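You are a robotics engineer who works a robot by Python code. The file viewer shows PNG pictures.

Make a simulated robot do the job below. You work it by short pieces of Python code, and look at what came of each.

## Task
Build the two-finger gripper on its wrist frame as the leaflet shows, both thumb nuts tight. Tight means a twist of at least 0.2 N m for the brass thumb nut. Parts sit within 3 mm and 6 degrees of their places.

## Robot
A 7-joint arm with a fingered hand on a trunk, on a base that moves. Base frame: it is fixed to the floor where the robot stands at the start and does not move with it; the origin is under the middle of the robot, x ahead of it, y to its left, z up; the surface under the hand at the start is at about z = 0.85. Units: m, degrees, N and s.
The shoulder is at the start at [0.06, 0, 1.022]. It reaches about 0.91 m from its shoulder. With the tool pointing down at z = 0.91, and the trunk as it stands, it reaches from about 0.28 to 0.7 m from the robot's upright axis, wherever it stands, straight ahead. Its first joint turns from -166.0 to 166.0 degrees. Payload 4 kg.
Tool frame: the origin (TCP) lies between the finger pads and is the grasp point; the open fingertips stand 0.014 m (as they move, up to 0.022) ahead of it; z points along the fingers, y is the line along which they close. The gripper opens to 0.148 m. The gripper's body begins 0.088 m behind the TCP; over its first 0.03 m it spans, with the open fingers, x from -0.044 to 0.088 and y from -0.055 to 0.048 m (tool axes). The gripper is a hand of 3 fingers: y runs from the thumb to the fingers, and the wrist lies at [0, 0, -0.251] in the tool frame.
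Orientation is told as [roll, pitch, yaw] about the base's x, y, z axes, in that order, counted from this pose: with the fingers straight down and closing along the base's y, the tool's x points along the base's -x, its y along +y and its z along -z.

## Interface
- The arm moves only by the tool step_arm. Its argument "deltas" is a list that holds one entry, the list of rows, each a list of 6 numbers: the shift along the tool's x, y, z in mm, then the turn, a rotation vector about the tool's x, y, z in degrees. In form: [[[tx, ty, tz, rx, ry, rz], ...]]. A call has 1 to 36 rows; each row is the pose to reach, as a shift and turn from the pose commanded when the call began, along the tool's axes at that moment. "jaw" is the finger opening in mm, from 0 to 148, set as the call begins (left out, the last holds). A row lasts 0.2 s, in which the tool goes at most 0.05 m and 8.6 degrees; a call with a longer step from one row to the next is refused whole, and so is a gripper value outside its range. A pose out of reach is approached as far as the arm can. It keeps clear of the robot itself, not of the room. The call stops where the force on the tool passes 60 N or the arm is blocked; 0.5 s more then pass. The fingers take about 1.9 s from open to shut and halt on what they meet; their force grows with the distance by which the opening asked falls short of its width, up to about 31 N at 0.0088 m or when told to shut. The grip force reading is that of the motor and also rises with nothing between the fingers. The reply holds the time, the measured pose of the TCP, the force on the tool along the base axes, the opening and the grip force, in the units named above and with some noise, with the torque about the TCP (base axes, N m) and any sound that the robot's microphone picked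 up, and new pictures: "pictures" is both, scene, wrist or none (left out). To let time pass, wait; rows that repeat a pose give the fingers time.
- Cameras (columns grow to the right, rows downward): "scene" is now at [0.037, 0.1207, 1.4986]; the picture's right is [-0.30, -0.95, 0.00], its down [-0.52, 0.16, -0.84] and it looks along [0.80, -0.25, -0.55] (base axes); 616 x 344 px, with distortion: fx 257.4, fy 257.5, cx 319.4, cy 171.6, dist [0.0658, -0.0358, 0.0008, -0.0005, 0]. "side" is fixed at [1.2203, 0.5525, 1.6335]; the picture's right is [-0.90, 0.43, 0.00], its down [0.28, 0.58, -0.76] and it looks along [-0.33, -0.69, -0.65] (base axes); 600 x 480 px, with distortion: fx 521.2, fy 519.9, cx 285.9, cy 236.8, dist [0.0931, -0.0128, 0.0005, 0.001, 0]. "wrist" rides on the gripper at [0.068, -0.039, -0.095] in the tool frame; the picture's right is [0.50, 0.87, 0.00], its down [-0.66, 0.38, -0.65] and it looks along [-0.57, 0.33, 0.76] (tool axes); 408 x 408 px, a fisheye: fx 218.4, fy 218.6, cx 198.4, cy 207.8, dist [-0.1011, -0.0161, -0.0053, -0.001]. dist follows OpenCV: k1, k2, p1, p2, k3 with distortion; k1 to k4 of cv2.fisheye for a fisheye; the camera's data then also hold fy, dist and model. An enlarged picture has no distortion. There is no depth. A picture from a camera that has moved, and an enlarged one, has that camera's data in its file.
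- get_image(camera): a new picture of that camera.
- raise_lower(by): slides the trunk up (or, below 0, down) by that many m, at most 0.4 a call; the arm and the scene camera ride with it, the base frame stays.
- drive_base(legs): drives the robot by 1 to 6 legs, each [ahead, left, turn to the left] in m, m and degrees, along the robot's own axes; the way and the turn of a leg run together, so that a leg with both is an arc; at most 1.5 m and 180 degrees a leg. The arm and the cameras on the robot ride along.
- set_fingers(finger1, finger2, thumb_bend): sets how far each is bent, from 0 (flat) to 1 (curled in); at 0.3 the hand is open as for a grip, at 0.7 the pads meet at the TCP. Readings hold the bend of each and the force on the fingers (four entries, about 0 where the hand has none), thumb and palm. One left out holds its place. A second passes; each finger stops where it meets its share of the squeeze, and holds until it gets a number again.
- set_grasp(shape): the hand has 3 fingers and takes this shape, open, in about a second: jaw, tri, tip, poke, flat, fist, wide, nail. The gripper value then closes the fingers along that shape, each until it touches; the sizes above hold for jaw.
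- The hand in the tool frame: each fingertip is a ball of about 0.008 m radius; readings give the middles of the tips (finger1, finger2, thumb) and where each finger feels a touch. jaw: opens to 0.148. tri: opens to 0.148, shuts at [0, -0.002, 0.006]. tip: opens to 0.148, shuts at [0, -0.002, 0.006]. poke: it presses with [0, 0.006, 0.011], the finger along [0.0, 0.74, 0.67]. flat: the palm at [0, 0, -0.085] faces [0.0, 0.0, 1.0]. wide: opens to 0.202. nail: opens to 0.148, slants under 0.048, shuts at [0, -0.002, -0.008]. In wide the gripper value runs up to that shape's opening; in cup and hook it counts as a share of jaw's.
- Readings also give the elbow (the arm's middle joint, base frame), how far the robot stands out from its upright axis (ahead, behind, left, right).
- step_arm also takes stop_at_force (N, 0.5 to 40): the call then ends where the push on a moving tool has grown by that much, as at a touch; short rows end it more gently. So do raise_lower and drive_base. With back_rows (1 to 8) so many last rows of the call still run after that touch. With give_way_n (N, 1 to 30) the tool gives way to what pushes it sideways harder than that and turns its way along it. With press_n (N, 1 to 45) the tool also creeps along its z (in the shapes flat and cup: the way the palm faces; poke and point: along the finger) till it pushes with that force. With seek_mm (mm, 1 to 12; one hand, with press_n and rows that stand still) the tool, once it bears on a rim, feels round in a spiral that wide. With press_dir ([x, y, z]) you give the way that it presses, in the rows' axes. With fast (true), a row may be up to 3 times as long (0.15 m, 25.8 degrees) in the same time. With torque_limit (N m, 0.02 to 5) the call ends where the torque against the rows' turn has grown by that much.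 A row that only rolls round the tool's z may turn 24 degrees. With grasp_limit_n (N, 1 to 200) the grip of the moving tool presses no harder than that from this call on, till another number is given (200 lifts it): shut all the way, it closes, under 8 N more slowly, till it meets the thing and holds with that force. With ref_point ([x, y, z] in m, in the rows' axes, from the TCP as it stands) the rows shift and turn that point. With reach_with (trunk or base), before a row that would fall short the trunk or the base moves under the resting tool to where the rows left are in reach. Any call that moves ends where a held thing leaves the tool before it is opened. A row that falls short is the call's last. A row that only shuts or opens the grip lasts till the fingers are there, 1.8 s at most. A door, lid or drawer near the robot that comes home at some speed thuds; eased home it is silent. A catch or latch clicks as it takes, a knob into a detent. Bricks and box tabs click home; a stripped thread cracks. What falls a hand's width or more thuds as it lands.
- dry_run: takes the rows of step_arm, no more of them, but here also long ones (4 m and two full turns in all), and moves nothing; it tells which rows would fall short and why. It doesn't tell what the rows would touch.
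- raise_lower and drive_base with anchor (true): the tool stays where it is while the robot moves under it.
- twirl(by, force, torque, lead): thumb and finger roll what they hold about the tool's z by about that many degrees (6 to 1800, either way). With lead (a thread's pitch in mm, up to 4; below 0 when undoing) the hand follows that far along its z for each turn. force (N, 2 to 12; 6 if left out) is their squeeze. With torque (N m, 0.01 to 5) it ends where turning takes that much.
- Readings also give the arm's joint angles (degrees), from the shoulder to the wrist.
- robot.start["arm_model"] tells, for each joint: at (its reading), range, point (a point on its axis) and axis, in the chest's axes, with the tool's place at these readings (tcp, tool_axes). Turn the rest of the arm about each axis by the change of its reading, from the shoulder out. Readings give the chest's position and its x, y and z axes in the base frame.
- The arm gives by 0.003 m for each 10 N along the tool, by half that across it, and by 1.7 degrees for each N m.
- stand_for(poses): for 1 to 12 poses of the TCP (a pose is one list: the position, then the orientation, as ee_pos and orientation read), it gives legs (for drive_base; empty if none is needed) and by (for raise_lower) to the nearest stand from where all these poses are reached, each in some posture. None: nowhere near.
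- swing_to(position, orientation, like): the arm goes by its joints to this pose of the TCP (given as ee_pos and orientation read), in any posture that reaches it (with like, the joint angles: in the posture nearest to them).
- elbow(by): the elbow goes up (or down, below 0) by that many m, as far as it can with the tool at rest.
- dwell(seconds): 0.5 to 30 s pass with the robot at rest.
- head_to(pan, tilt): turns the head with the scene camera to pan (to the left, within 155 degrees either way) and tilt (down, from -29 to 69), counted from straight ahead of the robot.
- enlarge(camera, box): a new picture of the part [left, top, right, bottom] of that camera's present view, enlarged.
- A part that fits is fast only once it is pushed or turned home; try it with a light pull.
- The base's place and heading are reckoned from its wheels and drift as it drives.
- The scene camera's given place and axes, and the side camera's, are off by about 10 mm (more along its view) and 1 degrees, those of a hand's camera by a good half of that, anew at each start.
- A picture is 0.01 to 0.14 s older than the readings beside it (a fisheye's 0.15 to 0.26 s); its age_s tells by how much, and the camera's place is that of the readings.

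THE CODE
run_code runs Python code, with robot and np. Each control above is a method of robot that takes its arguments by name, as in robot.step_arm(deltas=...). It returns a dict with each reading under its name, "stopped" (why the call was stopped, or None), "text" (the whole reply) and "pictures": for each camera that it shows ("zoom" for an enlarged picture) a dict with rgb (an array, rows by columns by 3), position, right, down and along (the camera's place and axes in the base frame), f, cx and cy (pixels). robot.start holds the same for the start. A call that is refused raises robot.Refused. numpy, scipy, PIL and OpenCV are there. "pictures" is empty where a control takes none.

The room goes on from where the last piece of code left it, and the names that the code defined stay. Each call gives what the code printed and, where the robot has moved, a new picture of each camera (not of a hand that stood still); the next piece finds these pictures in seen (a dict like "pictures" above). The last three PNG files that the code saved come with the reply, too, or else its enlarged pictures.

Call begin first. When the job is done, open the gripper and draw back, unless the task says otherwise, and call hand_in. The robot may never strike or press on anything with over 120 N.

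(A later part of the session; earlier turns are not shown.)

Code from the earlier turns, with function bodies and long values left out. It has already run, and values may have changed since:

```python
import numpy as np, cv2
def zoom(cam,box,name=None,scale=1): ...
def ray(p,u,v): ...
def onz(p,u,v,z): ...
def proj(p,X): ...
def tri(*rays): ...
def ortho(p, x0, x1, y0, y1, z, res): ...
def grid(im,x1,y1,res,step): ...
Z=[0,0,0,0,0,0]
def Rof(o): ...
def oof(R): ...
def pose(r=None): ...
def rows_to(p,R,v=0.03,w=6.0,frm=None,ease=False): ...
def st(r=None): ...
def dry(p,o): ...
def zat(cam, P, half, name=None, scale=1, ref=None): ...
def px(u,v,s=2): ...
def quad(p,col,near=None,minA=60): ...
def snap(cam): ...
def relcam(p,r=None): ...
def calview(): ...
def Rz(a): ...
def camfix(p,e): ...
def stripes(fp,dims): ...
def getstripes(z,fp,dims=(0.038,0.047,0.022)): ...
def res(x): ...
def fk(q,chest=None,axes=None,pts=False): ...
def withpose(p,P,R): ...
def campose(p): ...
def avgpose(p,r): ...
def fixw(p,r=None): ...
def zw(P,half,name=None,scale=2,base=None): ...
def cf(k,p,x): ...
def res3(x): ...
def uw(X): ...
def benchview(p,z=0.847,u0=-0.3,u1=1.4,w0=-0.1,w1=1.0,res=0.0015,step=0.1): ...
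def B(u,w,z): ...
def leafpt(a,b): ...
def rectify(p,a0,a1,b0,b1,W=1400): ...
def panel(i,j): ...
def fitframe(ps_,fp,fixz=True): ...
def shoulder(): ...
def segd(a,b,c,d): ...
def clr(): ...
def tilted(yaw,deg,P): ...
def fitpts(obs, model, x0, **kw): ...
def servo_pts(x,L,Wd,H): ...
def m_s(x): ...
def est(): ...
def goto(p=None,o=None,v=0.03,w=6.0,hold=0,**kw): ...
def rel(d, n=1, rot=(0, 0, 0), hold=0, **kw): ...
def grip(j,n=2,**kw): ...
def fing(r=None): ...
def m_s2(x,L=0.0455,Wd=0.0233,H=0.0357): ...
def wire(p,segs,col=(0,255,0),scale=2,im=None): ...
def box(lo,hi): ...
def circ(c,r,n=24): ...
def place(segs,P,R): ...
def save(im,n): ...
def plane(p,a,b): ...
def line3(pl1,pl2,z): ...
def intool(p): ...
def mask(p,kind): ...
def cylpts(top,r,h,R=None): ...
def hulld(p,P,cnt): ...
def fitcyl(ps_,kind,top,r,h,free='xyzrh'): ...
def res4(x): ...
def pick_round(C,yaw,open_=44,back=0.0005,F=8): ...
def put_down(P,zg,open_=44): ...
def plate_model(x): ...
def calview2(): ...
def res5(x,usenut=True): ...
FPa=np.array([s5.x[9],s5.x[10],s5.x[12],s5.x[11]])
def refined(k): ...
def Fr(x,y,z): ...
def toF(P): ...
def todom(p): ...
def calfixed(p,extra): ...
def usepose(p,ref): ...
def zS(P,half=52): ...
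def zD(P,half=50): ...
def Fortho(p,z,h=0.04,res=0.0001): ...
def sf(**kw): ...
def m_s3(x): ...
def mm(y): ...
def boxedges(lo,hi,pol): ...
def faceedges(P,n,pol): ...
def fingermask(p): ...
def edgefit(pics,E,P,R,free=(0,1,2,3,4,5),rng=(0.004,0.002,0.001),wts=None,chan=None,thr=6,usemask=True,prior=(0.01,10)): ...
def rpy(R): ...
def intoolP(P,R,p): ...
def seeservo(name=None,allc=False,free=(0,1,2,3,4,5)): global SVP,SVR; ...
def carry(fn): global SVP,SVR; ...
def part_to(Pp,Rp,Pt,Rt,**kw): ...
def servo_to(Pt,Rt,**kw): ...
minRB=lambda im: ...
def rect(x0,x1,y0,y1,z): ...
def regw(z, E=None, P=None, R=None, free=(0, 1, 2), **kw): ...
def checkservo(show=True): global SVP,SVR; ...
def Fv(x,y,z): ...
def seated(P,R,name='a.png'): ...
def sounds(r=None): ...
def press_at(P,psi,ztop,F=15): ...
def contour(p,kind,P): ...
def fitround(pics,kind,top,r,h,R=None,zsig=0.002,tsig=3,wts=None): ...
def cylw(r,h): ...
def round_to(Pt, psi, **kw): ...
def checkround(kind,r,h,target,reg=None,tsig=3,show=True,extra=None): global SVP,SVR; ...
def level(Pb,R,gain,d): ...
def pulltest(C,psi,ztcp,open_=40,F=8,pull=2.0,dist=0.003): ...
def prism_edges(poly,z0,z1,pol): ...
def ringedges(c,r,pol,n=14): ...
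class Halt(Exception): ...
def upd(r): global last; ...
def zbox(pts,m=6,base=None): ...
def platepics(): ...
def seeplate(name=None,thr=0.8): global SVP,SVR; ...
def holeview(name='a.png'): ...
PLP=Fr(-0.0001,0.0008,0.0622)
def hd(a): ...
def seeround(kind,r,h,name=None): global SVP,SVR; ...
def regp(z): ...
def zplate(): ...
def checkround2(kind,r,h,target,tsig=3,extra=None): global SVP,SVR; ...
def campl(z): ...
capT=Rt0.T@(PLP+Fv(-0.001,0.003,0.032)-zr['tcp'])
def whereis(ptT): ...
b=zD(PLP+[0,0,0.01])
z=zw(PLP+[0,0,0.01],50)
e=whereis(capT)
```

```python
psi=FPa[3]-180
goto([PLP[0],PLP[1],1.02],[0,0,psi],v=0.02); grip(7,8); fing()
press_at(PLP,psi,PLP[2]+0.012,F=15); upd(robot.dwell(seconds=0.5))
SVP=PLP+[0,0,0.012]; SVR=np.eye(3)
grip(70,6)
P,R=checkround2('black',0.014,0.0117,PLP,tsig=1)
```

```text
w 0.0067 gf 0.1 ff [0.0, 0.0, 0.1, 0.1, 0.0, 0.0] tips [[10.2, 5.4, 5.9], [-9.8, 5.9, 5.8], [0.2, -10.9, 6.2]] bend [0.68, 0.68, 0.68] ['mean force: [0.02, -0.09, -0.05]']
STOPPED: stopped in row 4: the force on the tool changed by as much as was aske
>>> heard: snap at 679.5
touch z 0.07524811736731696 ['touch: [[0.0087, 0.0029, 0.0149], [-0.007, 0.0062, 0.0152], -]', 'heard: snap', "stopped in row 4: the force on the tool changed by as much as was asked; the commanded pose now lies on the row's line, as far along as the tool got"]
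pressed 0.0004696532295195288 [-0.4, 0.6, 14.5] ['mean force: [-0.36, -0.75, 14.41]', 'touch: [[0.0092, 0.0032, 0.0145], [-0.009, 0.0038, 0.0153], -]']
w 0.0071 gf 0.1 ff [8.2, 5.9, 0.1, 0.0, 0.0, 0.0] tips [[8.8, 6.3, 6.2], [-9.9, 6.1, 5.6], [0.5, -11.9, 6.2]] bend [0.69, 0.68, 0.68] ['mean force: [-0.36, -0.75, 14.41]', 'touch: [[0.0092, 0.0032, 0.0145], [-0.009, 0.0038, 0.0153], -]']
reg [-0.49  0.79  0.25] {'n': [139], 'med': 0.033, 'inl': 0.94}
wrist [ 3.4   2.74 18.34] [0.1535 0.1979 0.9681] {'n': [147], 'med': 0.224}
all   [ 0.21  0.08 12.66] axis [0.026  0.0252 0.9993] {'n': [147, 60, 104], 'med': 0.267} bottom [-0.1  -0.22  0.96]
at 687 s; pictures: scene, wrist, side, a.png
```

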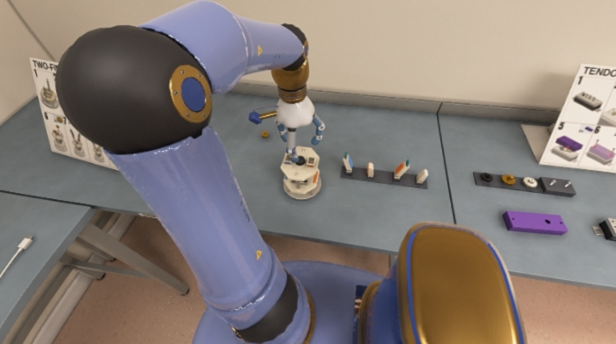

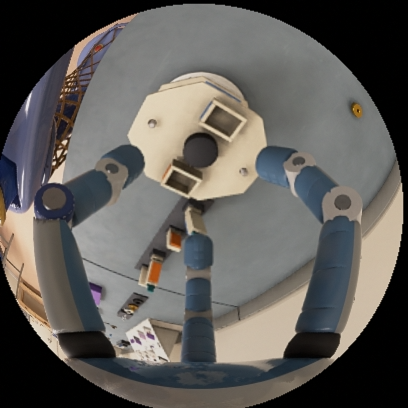

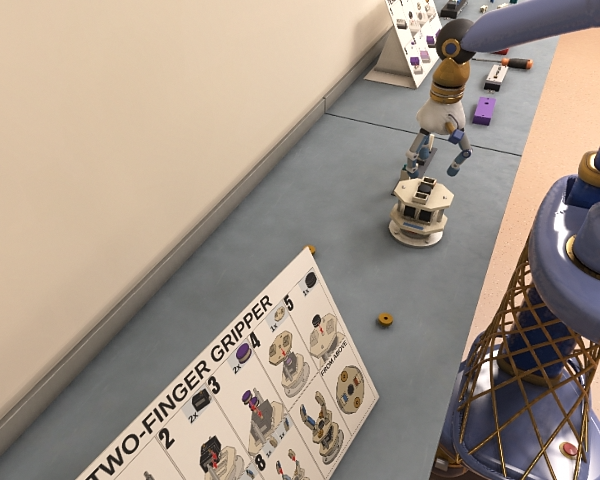

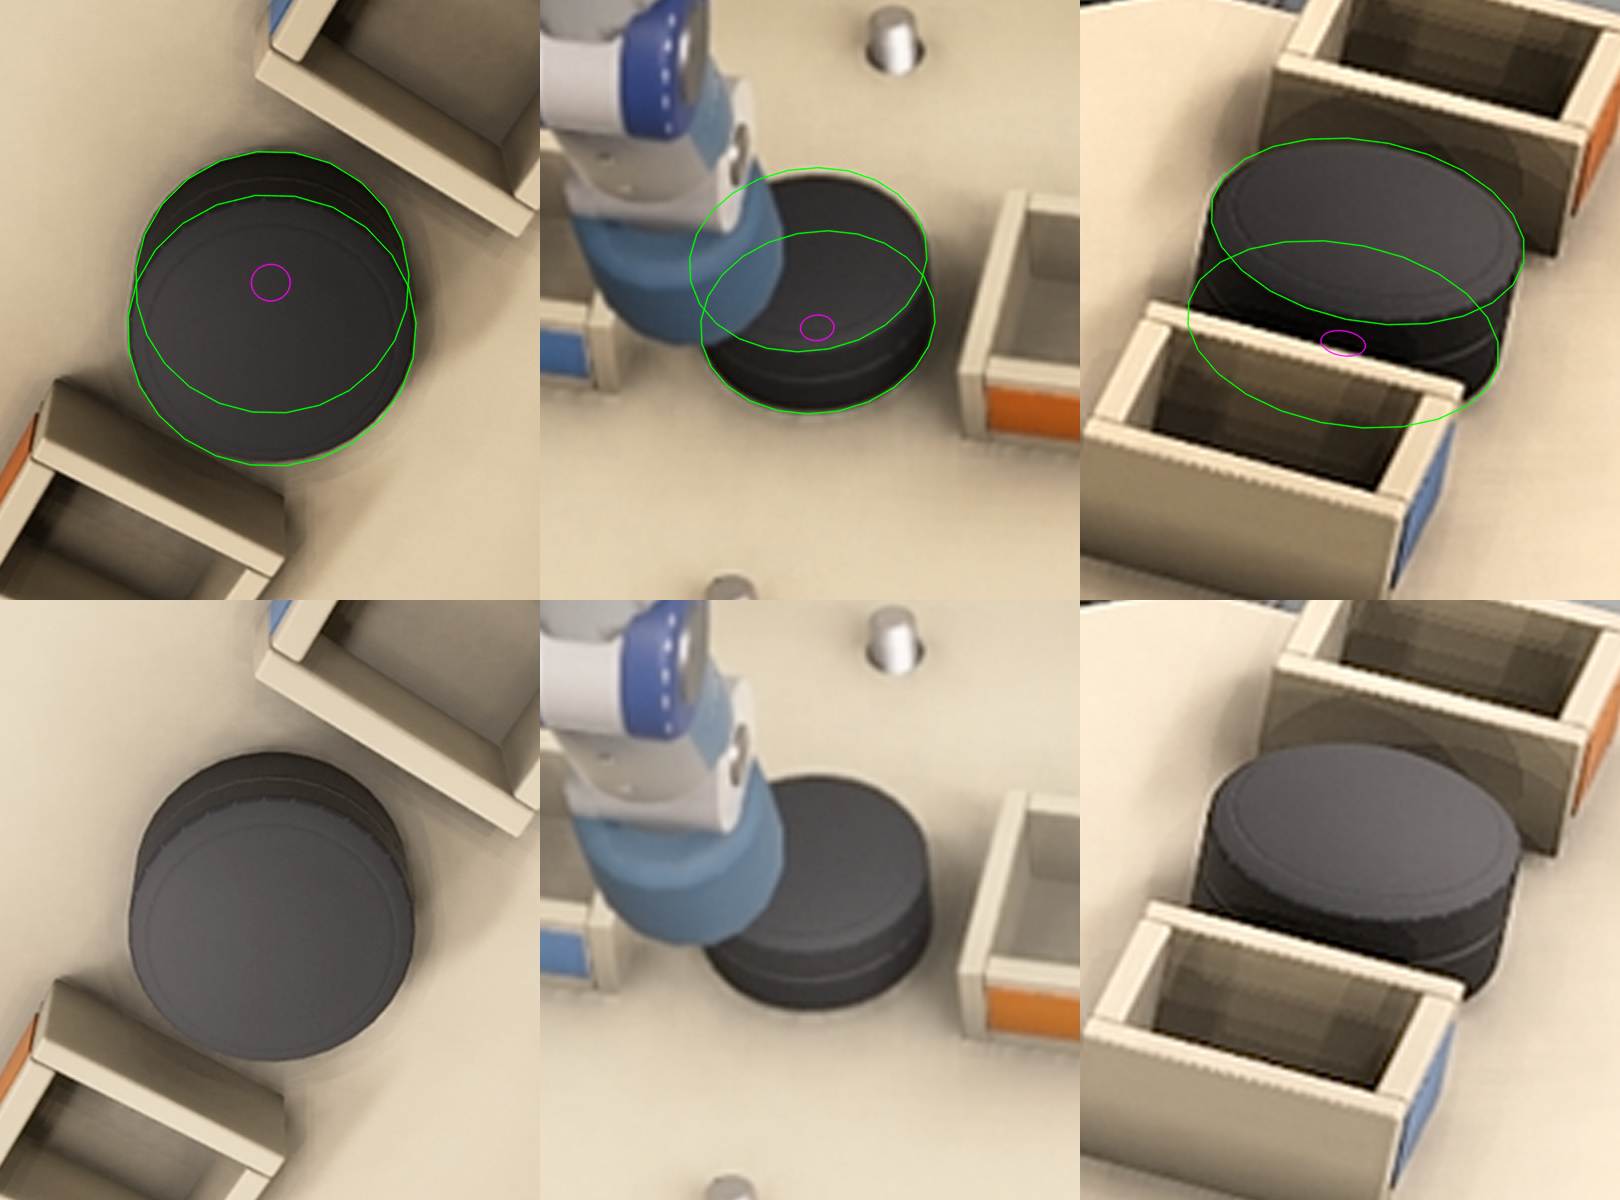

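```python
goto([PLP[0],PLP[1],1.05],None)
r=upd(robot.set_grasp(shape='tip')); fing()
grip(50,6); fing()
C=B(0.49,0.66,0.8645)
for ps in (-60,-100,-142): print(ps,dry([C[0],C[1],0.865],[0,0,ps]))
C=B(0.61,0.45,0.8645)
for ps in (-60,-100,-142): print(ps,dry([C[0],C[1],0.865],[0,0,ps]))
```

```text
w 0.1403 gf 0.2 ff [0.0, 0.1, 0.1, 0.1, 0.0, 0.1] tips [[69.7, 40.9, 5.9], [-71.3, 40.8, 6.4], [0.2, -81.1, 5.2]] bend [0.31, 0.3, 0.33] []
w 0.0504 gf 0.1 ff [0.0, 0.0, 0.0, 0.1, 0.1, 0.0] tips [[28.4, 15.5, 4.5], [-27.9, 15.7, 5.7], [-0.4, -33.2, 6.0]] bend [0.57, 0.57, 0.56] ['mean force: [-0.03, -0.05, 0.22]']
-60 every row is in reach
fingertips at the last pose, as now bent (base frame): [[0.793, -0.181, 0.86], [0.821, -0.23, 0.859], [0.764, -0.23, 0.859]]
-100 every row is in reach
fingertips at the last pose, as now bent (base frame): [[0.814, -0.189, 0.86], [0.804, -0.244, 0.859], [0.76, -0.208, 0.859]]
-142 every row is in reach
fingertips at the last pose, as now bent (base frame): [[0.825, -0.209, 0.86], [0.781, -0.243, 0.859], [0.773, -0.188, 0.859]]
-60 every row is in reach
fingertips at the last pose, as now bent (base frame): [[0.756, 0.058, 0.86], [0.784, 0.009, 0.859], [0.728, 0.009, 0.859]]
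-100 every row is in reach
fingertips at the last pose, as now bent (base frame): [[0.777, 0.05, 0.86], [0.767, -0.005, 0.859], [0.724, 0.031, 0.859]]
-142 every row is in reach
fingertips at the last pose, as now bent (base frame): [[0.788, 0.03, 0.86], [0.744, -0.004, 0.859], [0.736, 0.051, 0.859]]
at 692 s; pictures: scene, wrist, side
```

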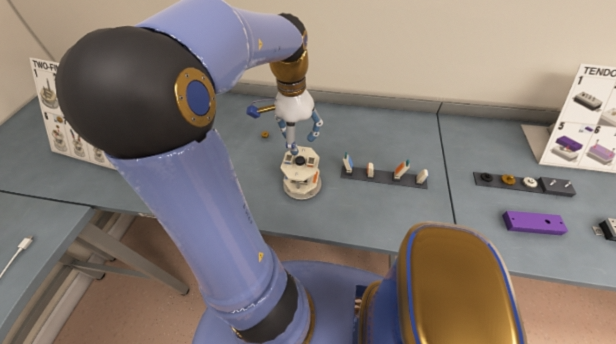

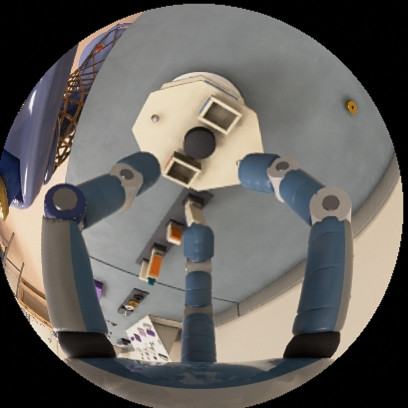

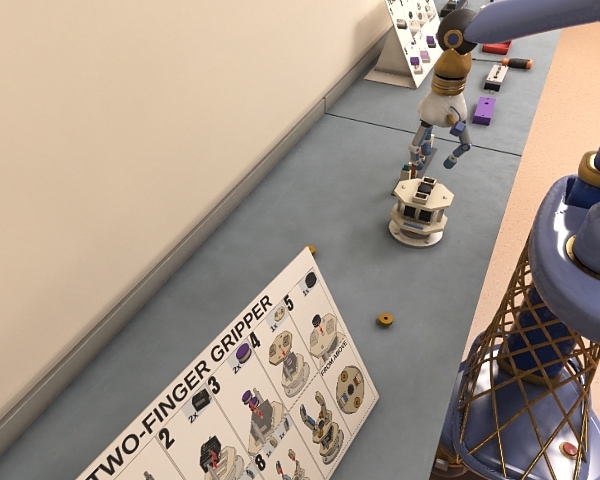

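```python
C=B(0.49,0.66,0.8645); psi=-100
goto([C[0],C[1],1.02],[0,0,psi]); goto([C[0],C[1],0.895],[0,0,psi],v=0.02,stop_at_force=3); upd(robot.dwell(seconds=0.5)); st(); clr()
z=zw(C,36); a=zS(C); b=zD(C)
for pics in ([z],[z,a]):
    x,m=fitcyl(pics,'brass',C,0.0132,0.009,'xy' if len(pics)==1 else 'xyzrh'); print(x,m)
x,m=fitcyl([z],'brass',C,0.0132,0.009,'xy')
save(np.hstack([wire(z,place(cylw(0.0132,0.009),x[:3],np.eye(3)),scale=2),cv2.resize(z['rgb'],None,fx=2,fy=2)]),'a.png')
```

```text
t 700.2 pos [0.7928, -0.2129, 0.8943] ori [0.0, 0.1, -100.0] F [-0.3, 0.3, -0.3] M [-0.02, 0.01, 0.0] w 0.0505 gf 0.0 q [53.4, 56.9, -36.2, 61.9, 32.0, 70.2, -38.8]
tcp [0.4902 0.6584 0.8943] elbow [0.4538 0.347  1.225 ] wrist [0.4899 0.6587 1.1453] fore-leaf 0.269 upper-leaf 0.377 hand-leaf 0.274 reach 0.604 [53.4, 56.9, -36.2, 61.9, 32.0, 70.2, -38.8]
[ 0.7975 -0.21    0.8645  0.0132  0.009 ] 0.7804617980666393
[ 0.7973 -0.2096  0.8654  0.013   0.0081] 0.419766819537017
at 700 s; pictures: scene, wrist, side, a.png
```

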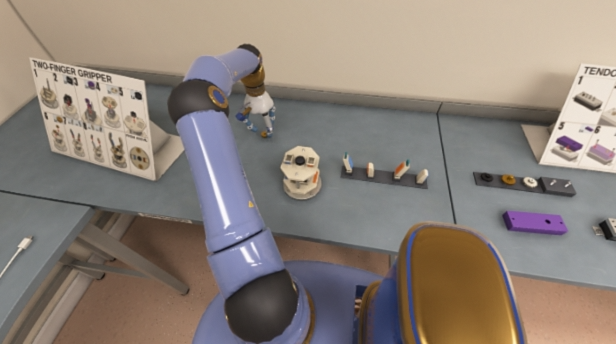

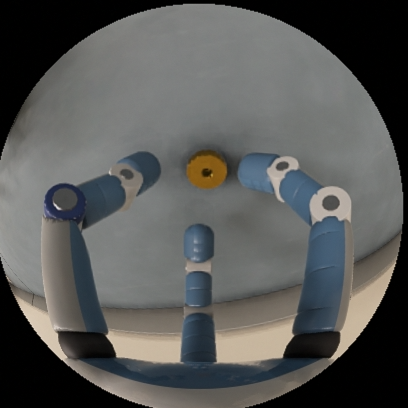

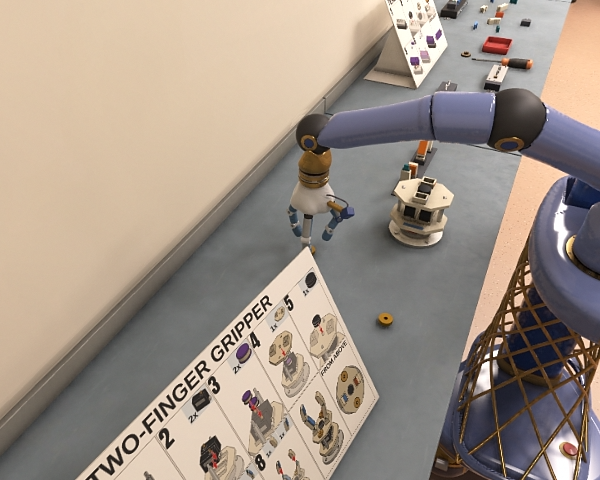

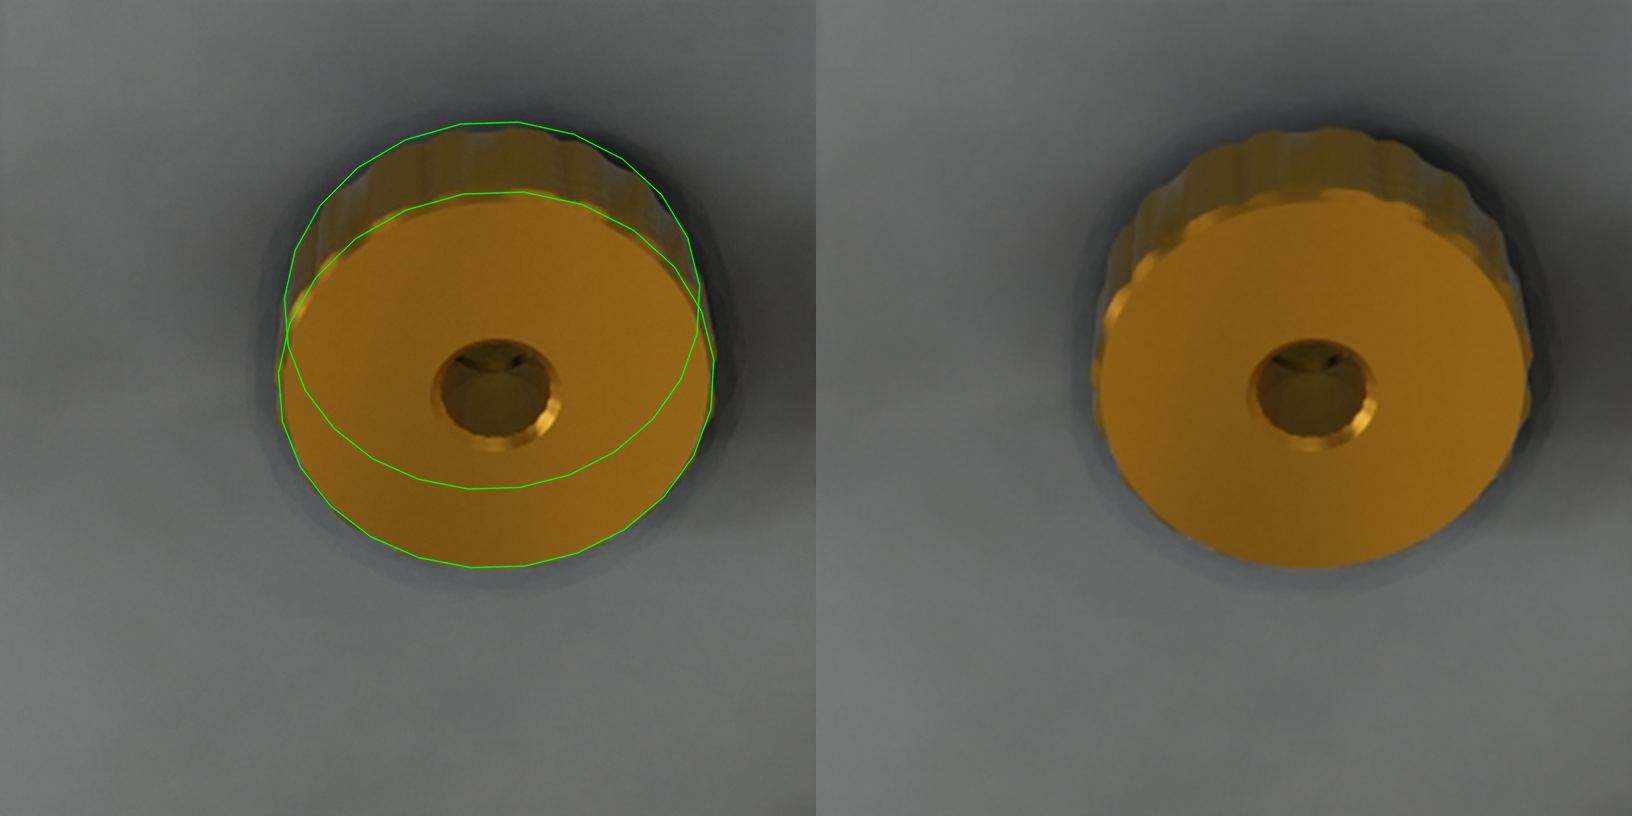

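```python
C=np.array([0.7974,-0.2099,0.865])
zg=pick_round(C,psi,open_=44,back=0.002,F=8); st()
SVP=C.copy(); SVR=np.eye(3); seeround('brass',0.0131,0.0086,'a.png')
r=robot.twirl(by=90,force=6); last=r; print(r['text'])
upd(robot.dwell(seconds=0.5)); st(); fing(); seeround('brass',0.0131,0.0086,'b.png')
```

```text
STOPPED: stopped in row 8: the force on the tool changed by as much as was aske
t 703.0 pos [0.7994, -0.2107, 0.865] ori [0.0, 0.1, -100.0] F [0.2, 0.2, 1.0] M [-0.01, 0.04, 0.0] w 0.0439 gf 0.1 q [53.6, 59.6, -35.0, 61.9, 32.6, 67.4, -38.6]
w 0.0223 gf 7.8 ff [7.0, 7.2, 0.0, 0.0, 7.1, 0.0] tips [[17.5, 10.0, 5.4], [-17.3, 8.4, 6.0], [0.8, -17.1, 5.3]] bend [0.64, 0.64, 0.64] ['mean force: [-0.1, 0.03, 0.42]', 'touch: [[0.0118, 0.0076, 0.0038], [-0.0123, 0.0066, 0.0073], [0.0001, -0.012, 0.0061]]']
t 705.9 pos [0.7979, -0.2118, 0.8677] ori [0.0, 0.1, -100.0] F [-0.5, 0.2, -0.1] M [0.0, 0.0, -0.02] w 0.0223 gf 7.8 q [53.6, 59.5, -35.0, 61.9, 32.5, 67.6, -38.6]
part [ 0.799  -0.2114  0.8655] axis [-0.012 -0.004  1.   ] in tool [0.32 1.19 2.16] {'n': [126], 'med': 0.064}
time_s: 713.7
ee_pos: [0.7995, -0.2112, 0.8671]
orientation: [0.0, 0.1, 170.1]
ft_force: [0.0, 0.4, 0.2]
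mean force: [0.04, 0.04, -0.25]
moment: [0.02, 0.02, 0.0]
grip_width: 0.033
grip_force: 0.1
shape: tip
bend: [0.61, 0.61, 0.61]
finger forces: [0.1, 0.0, 0.0, 0.1, 0.0, 0.0]
fingertips: [[0.0208, 0.0123, 0.0061], [-0.0212, 0.0121, 0.006], [-0.0002, -0.0246, 0.0059]]
joint angles: [51.9, 60.7, -39.2, 61.6, 36.4, 68.9, 49.7]
elbow: [0.5831, 0.0154, 1.2072]
trunk travel left (down, up): [-0.502, 0.088]
robot x, y, heading: [0.2404, 0.0728, 38.3]
stands out: [0.366, 0.34, 0.318, 0.633]
chest position: [0.2421, 0.0715, 1.0666]
chest axes: [[0.7841, 0.6206, 0.0], [-0.6206, 0.7841, 0.0001], [0.0001, -0.0001, 1.0]]
head pan, tilt: [-81.9, 52.0]
fingers rolled: 90.0
strokes: 2
t 714.2 pos [0.7995, -0.2112, 0.8671] ori [0.0, 0.1, 170.1] F [0.8, -0.1, 0.4] M [0.02, -0.03, 0.0] w 0.033 gf 0.0 q [51.9, 60.7, -39.2, 61.6, 36.4, 68.9, 49.7]
w 0.033 gf 0.0 ff [0.0, 0.1, 0.0, 0.0, 0.1, 0.0] tips [[20.8, 12.3, 6.1], [-21.2, 12.1, 6.0], [-0.2, -24.6, 5.9]] bend [0.61, 0.61, 0.61] ['mean force: [-0.19, -0.48, 0.07]']
part [ 0.7999 -0.2117  0.8641] axis [ 0.031 -0.003  1.   ] in tool [0.79 0.69 3.13] {'n': [191], 'med': 0.084}
at 714 s; pictures: scene, wrist, side, a.png, b.png
```

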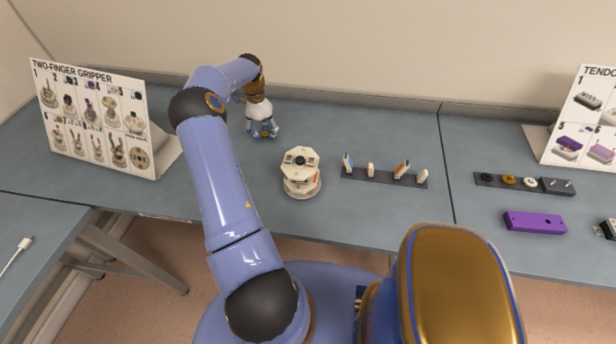

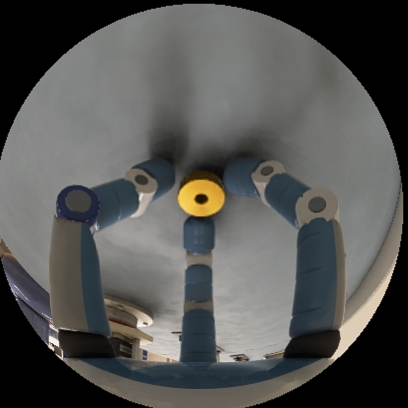

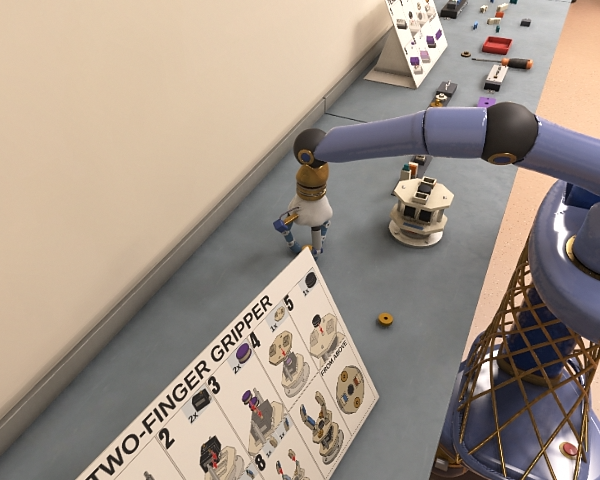

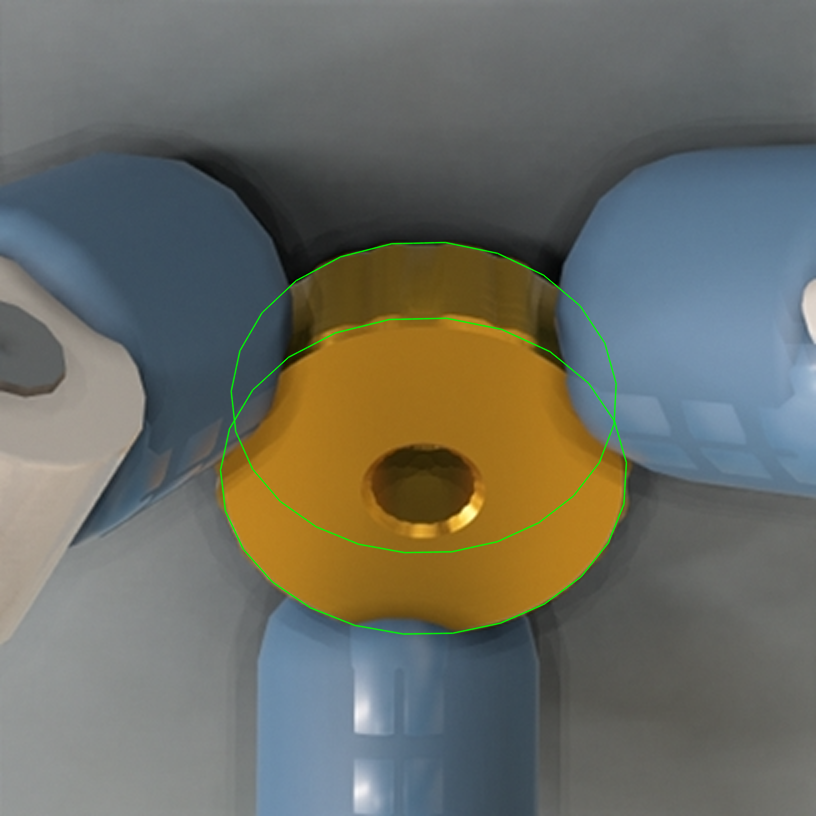

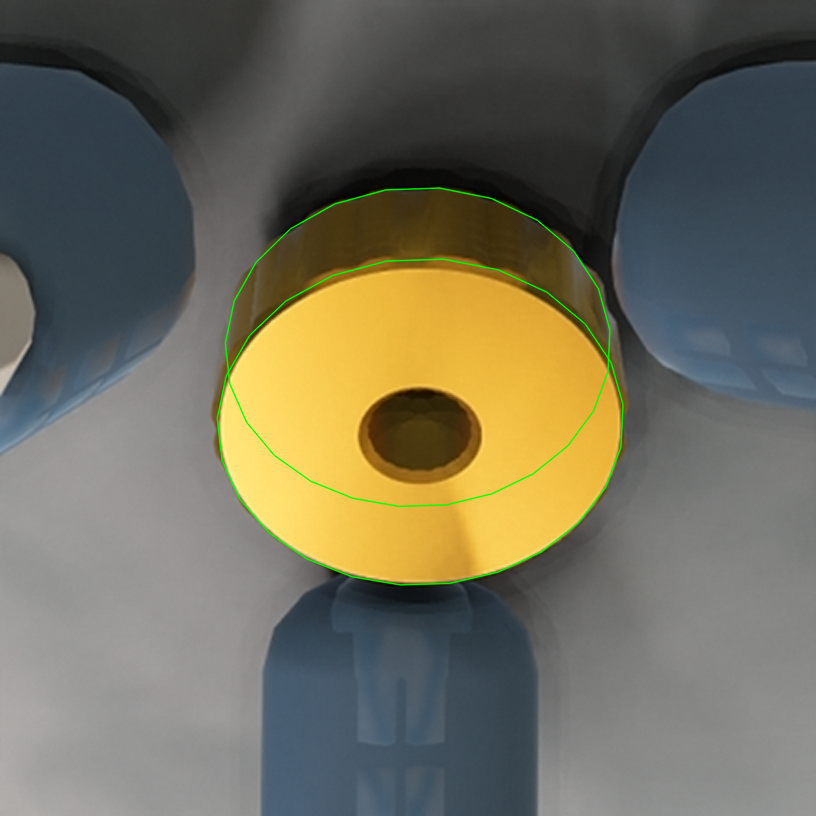

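```python
P,_=est(); 
grip(0,6,grasp_limit_n=8); fing()
SVR=np.eye(3); seeround('brass',0.0131,0.0086)
SVR=np.eye(3)
carry(lambda:rel([0,0,0.006],4)); upd(robot.dwell(seconds=1)); fing(); seeround('brass',0.0131,0.0086)
carry(lambda:goto([*est()[0][:2],1.01],None,v=0.02)); fing()
SN=Fr(0,0.045,0.0678); SF=Fr(0,-0.045,0.0678)
SVR=np.eye(3)
round_to(Fr(0.04,0,0.115),-100,v=0.02,w=6)
round_to(SN+[0,0,0.040],-5,v=0.02,w=6); st(); fing(); clr()
upd(robot.dwell(seconds=0.5)); seeround('brass',0.0131,0.0086,'a.png')
```

```text
w 0.0232 gf 7.9 ff [6.5, 6.6, 0.1, 0.0, 6.2, 0.0] tips [[15.7, 8.8, 5.9], [-15.9, 9.1, 4.9], [0.2, -17.9, 5.3]] bend [0.64, 0.64, 0.64] ['mean force: [-0.04, 0.01, 0.2]', 'touch: [[0.0116, 0.0067, 0.0063], [-0.0127, 0.0059, 0.0056], [0.0005, -0.0137, 0.0053]]']
part [ 0.7997 -0.2111  0.8648] axis [-0.011 -0.002  1.   ] in tool [0.41 0.14 2.4 ] {'n': [129], 'med': 0.07}
w 0.0232 gf 7.7 ff [6.4, 6.7, 0.1, 0.1, 6.2, 0.0] tips [[15.7, 8.8, 5.9], [-15.9, 9.1, 4.9], [0.2, -17.9, 5.3]] bend [0.64, 0.64, 0.64] ['mean force: [0.13, -0.01, -0.2]', 'touch: [[0.0112, 0.0073, 0.0062], [-0.0114, 0.0064, 0.0062], [0.0, -0.0129, 0.0047]]']
part [ 0.8004 -0.2114  0.8705] axis [-0.001  0.001  1.   ] in tool [0.39 0.12 2.52] {'n': [132], 'med': 0.079}
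w 0.0233 gf 8.0 ff [6.5, 6.6, 0.0, 0.0, 6.2, 0.0] tips [[15.7, 8.8, 5.9], [-15.9, 9.1, 4.9], [0.2, -17.9, 5.3]] bend [0.64, 0.64, 0.64] ['touch: [[0.0104, 0.0073, 0.0062], [-0.0115, 0.0057, 0.0054], [-0.0003, -0.0124, 0.0054]]']
t 727.2 pos [0.5132, -0.1355, 1.0102] ori [-0.1, -0.1, -4.8] F [0.1, 0.2, -0.1] M [-0.01, 0.0, -0.04] w 0.0244 gf 7.9 q [55.8, 0.5, -30.2, 121.9, 0.3, 57.6, -132.9]
w 0.0244 gf 7.9 ff [6.8, 6.1, 0.1, 0.1, 6.8, 0.0] tips [[15.5, 9.2, 4.2], [-16.4, 8.8, 6.2], [0.2, -17.9, 5.3]] bend [0.65, 0.64, 0.63] ['touch: [[0.0111, 0.0063, 0.0046], [-0.0119, 0.006, 0.0048], [0.0005, -0.0127, 0.0047]]']
tcp [0.3188 0.4244 1.0102] elbow [0.2992 0.1302 1.4033] wrist [0.3187 0.4238 1.2612] fore-leaf 0.471 upper-leaf 0.641 hand-leaf 0.447 reach 0.384 [55.8, 0.5, -30.2, 121.9, 0.3, 57.6, -132.9]
part [ 0.5132 -0.1357  1.0078] axis [0.032 0.017 0.999] in tool [-0.07  0.45  2.27] {'n': [140], 'med': 0.074}
at 728 s; pictures: scene, wrist, side, a.png
```

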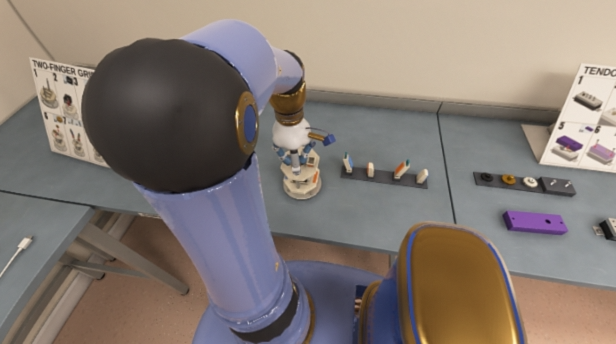

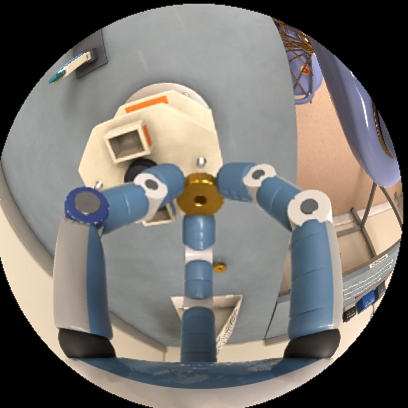

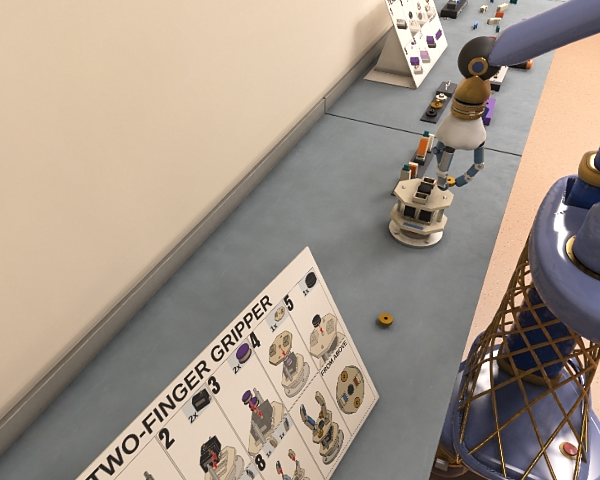

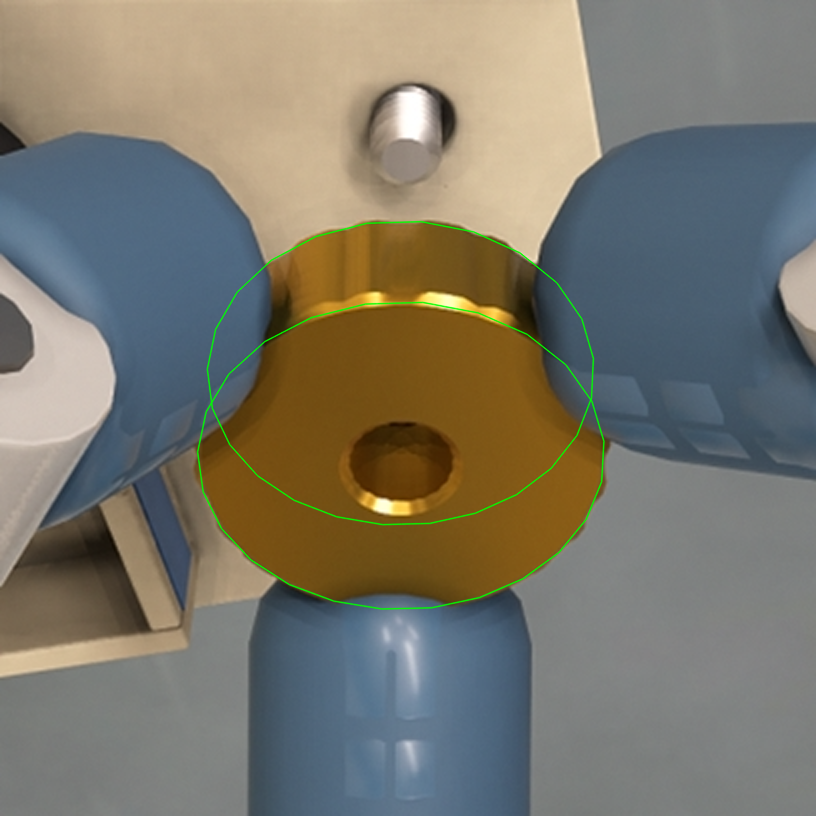

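```python
zz=zplate(); zr=regp(zz); d=zr['position']-zz['position']
P,R=checkround2('brass',0.0132,0.0086,SN,tsig=1.5)
nutT=zr['R'].T@(P-R[:,2]*0.0143-zr['tcp']); print(nutT*1000)
z=zw(SN,20); z['position']=z['position']+d
save(wire(z,circ(SN,0.002)+circ(SN-[0,0,0.001],0.003)+circ(PLP+Fv(0,0.045,0),0.0036),scale=2),'b.png')
```

```text
reg [-0.51  0.09  0.53] {'n': [139], 'med': 0.042, 'inl': 0.91}
reg [-0.46  0.09  0.51] {'n': [137], 'med': 0.04, 'inl': 0.92}
wrist [-0.42 -0.16 40.69] [ 0.0356 -0.006   0.9993] {'n': [144], 'med': 0.07}
all   [-0.57 -0.16 40.91] axis [ 0.0399 -0.0074  0.9992] {'n': [144, 16, 54], 'med': 0.09} bottom [-0.91 -0.09 32.32]
[ 0.0188  0.2971 17.0845]
at 728 s; pictures: scene, wrist, side, a.png, b.png
```

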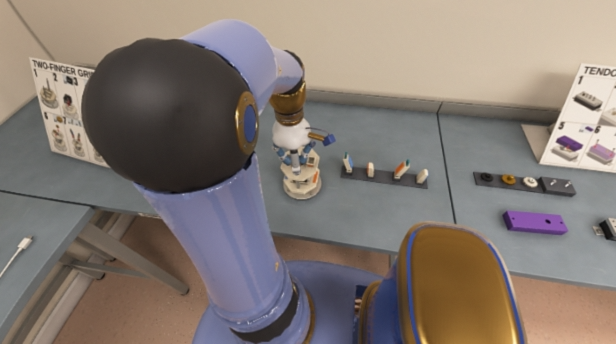

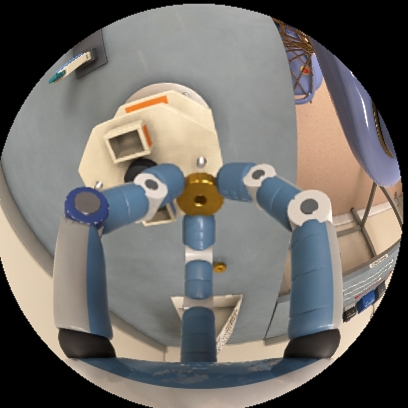

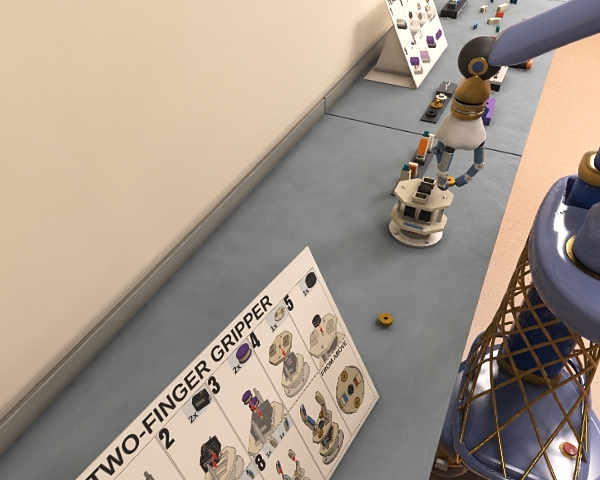

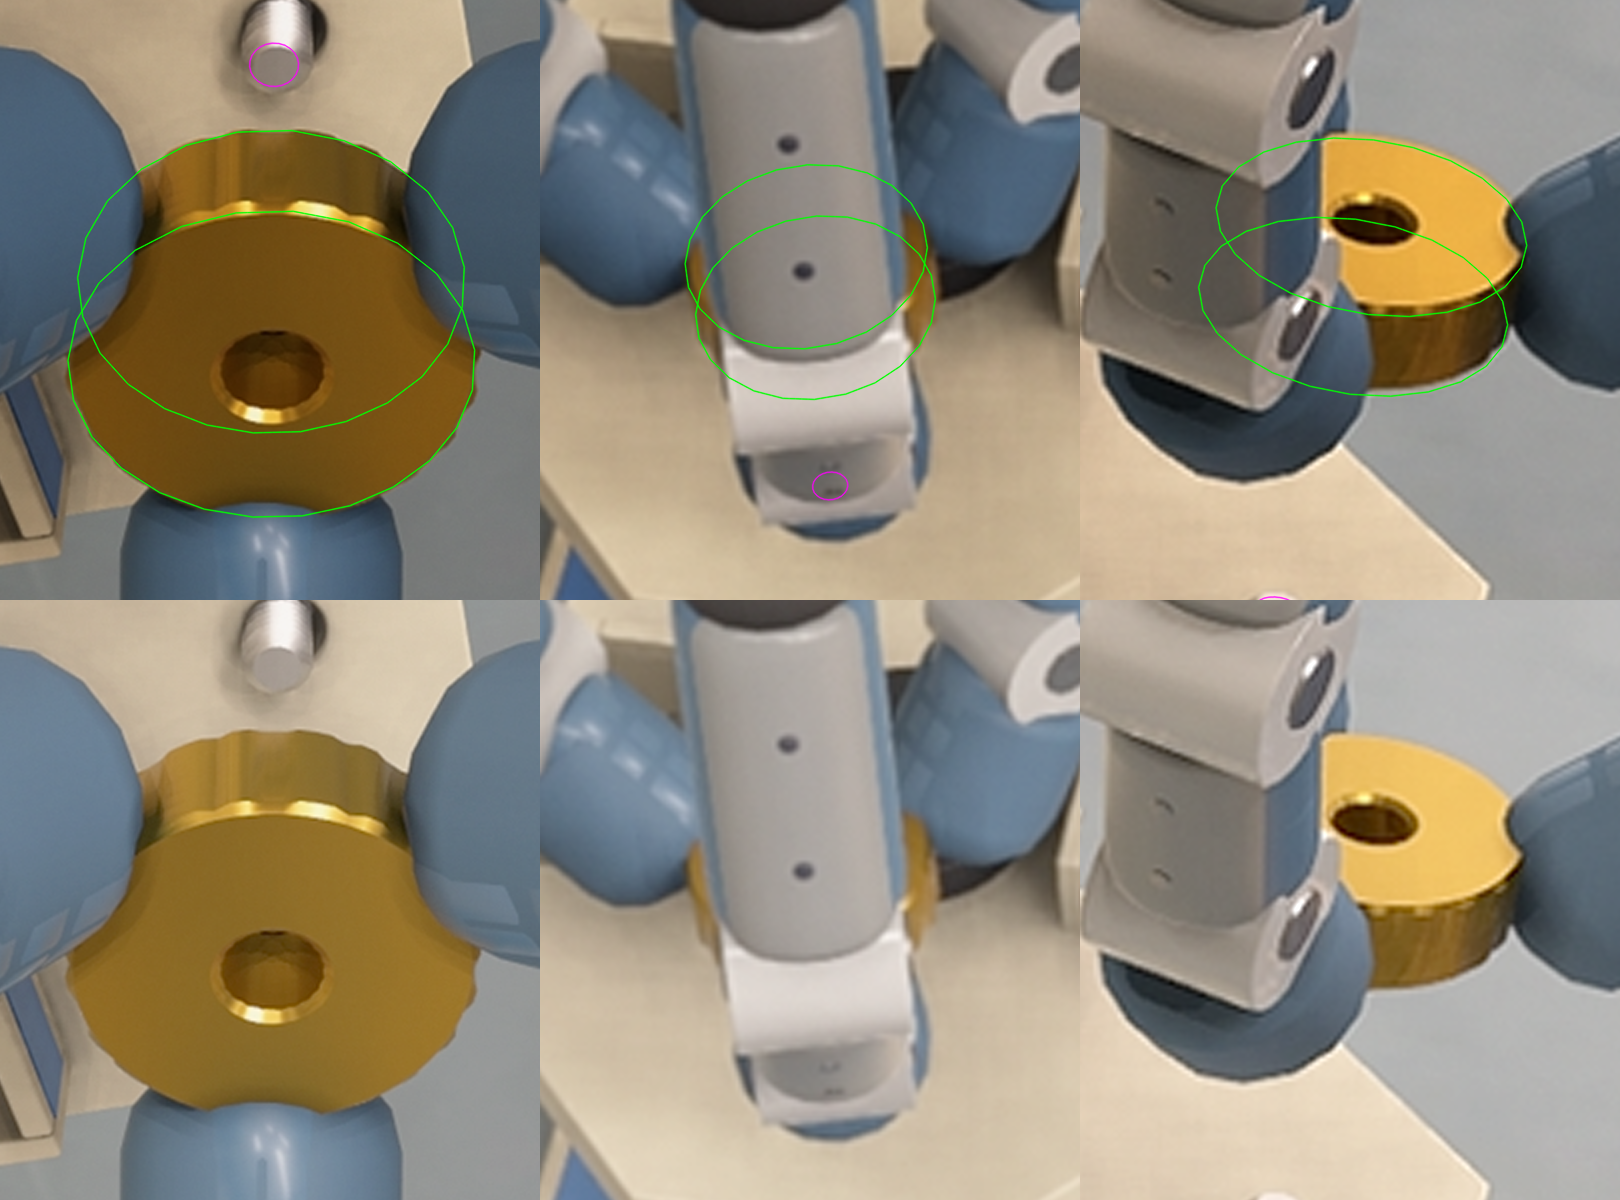

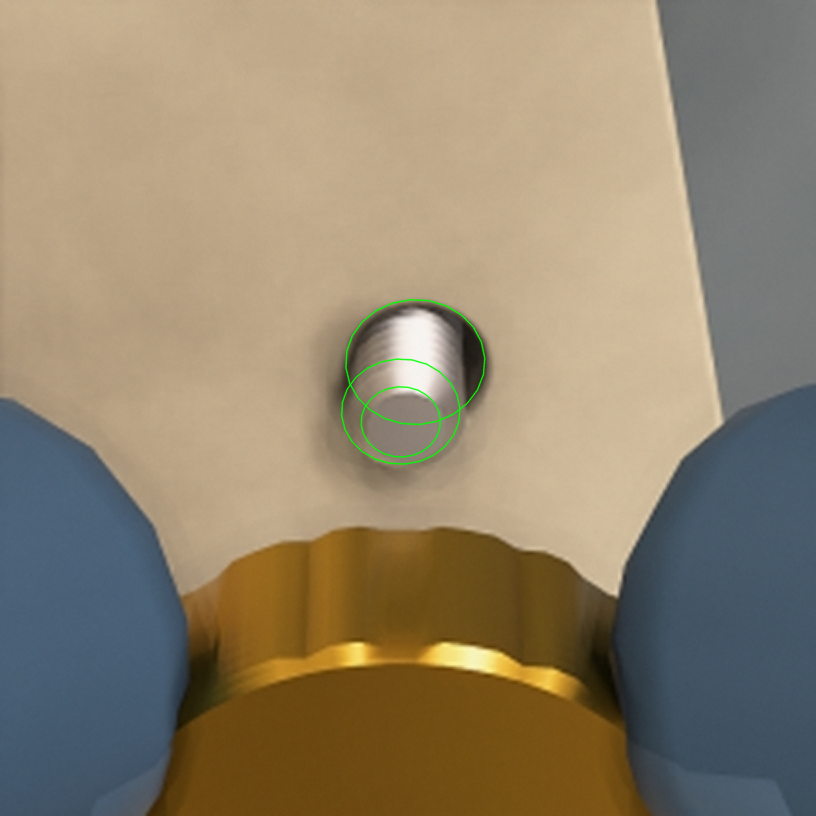

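```python
SN=Fr(0.0002,0.0452,0.068)
def where2(ptT,target):
    zz=zplate(); q=regp(zz); p=q['tcp']+q['R']@ptT; e=toF(p)-toF(target); print('at',(e*1000).round(2)); return e
nutT=np.array([0.0001,0.0003,0.017])
e=where2(nutT,SN)
rel(Fv(-e[0],-e[1],-e[2]+0.006),8,stop_at_force=1.5); upd(robot.dwell(seconds=0.5)); st(); e=where2(nutT,SN)
rel(Fv(-e[0],-e[1],-e[2]+0.0015),5,stop_at_force=1.5); upd(robot.dwell(seconds=0.5)); st(); e=where2(nutT,SN)
rel(Fv(-e[0]*0.7,-e[1]*0.7,-0.008),16,stop_at_force=1.5); upd(robot.dwell(seconds=0.5)); st(); e=where2(nutT,SN); fing()
def look2(P,name='a.png'):
    b=zD(P); z=zw(P,50)
    save(np.hstack([cv2.resize(b['rgb'],(1000,800),interpolation=cv2.INTER_CUBIC),cv2.resize(z['rgb'],(800,800),interpolation=cv2.INTER_CUBIC)]),name)
look2(SN+[0,0,0.008])
```

```text
reg [-0.46  0.09  0.51] {'n': [139], 'med': 0.043, 'inl': 0.92}
at [-1.36 -0.22 26.49]
t 730.6 pos [0.5132, -0.1362, 0.9898] ori [0.0, 0.0, -4.9] F [0.1, -0.2, 0.0] M [-0.06, -0.01, -0.02] w 0.024 gf 7.4 q [56.0, 2.5, -30.3, 123.9, 1.5, 53.9, -133.9]
reg [0.4  0.31 0.23] {'n': [114], 'med': 0.053, 'inl': 0.98}
at [-0.16 -0.19  6.35]
t 732.4 pos [0.5139, -0.1359, 0.9846] ori [0.0, 0.0, -4.9] F [-0.3, 0.4, -0.7] M [0.01, 0.01, 0.02] w 0.0243 gf 8.4 q [56.0, 3.0, -30.4, 124.4, 1.9, 53.0, -134.1]
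reg [-0.03  0.22  0.76] {'n': [115], 'med': 0.058, 'inl': 0.96}
at [ 0.42 -0.13  1.59]
STOPPED: stopped in row 7: the force on the tool changed by as much as was aske
t 734.8 pos [0.5134, -0.1351, 0.9805] ori [0.0, 0.0, -5.0] F [0.8, 0.2, -1.6] M [-0.03, 0.0, -0.04] w 0.0243 gf 7.7 q [56.1, 3.3, -30.4, 124.8, 2.1, 52.3, -134.4]
reg [-0.21  0.04  0.71] {'n': [111], 'med': 0.065, 'inl': 0.98}
at [ 0.09  0.24 -2.1 ]
w 0.0243 gf 7.7 ff [6.9, 7.1, 0.0, 0.0, 7.2, 0.0] tips [[16.2, 8.6, 5.0], [-16.4, 8.6, 5.3], [-0.2, -19.7, 5.0]] bend [0.65, 0.65, 0.63] ['mean force: [0.71, -0.84, -1.25]', 'touch: [[0.0112, 0.006, 0.0041], [-0.0112, 0.0065, 0.0057], [0.0008, -0.0121, 0.0052]]']
at 735 s; pictures: scene, wrist, side, a.png
```

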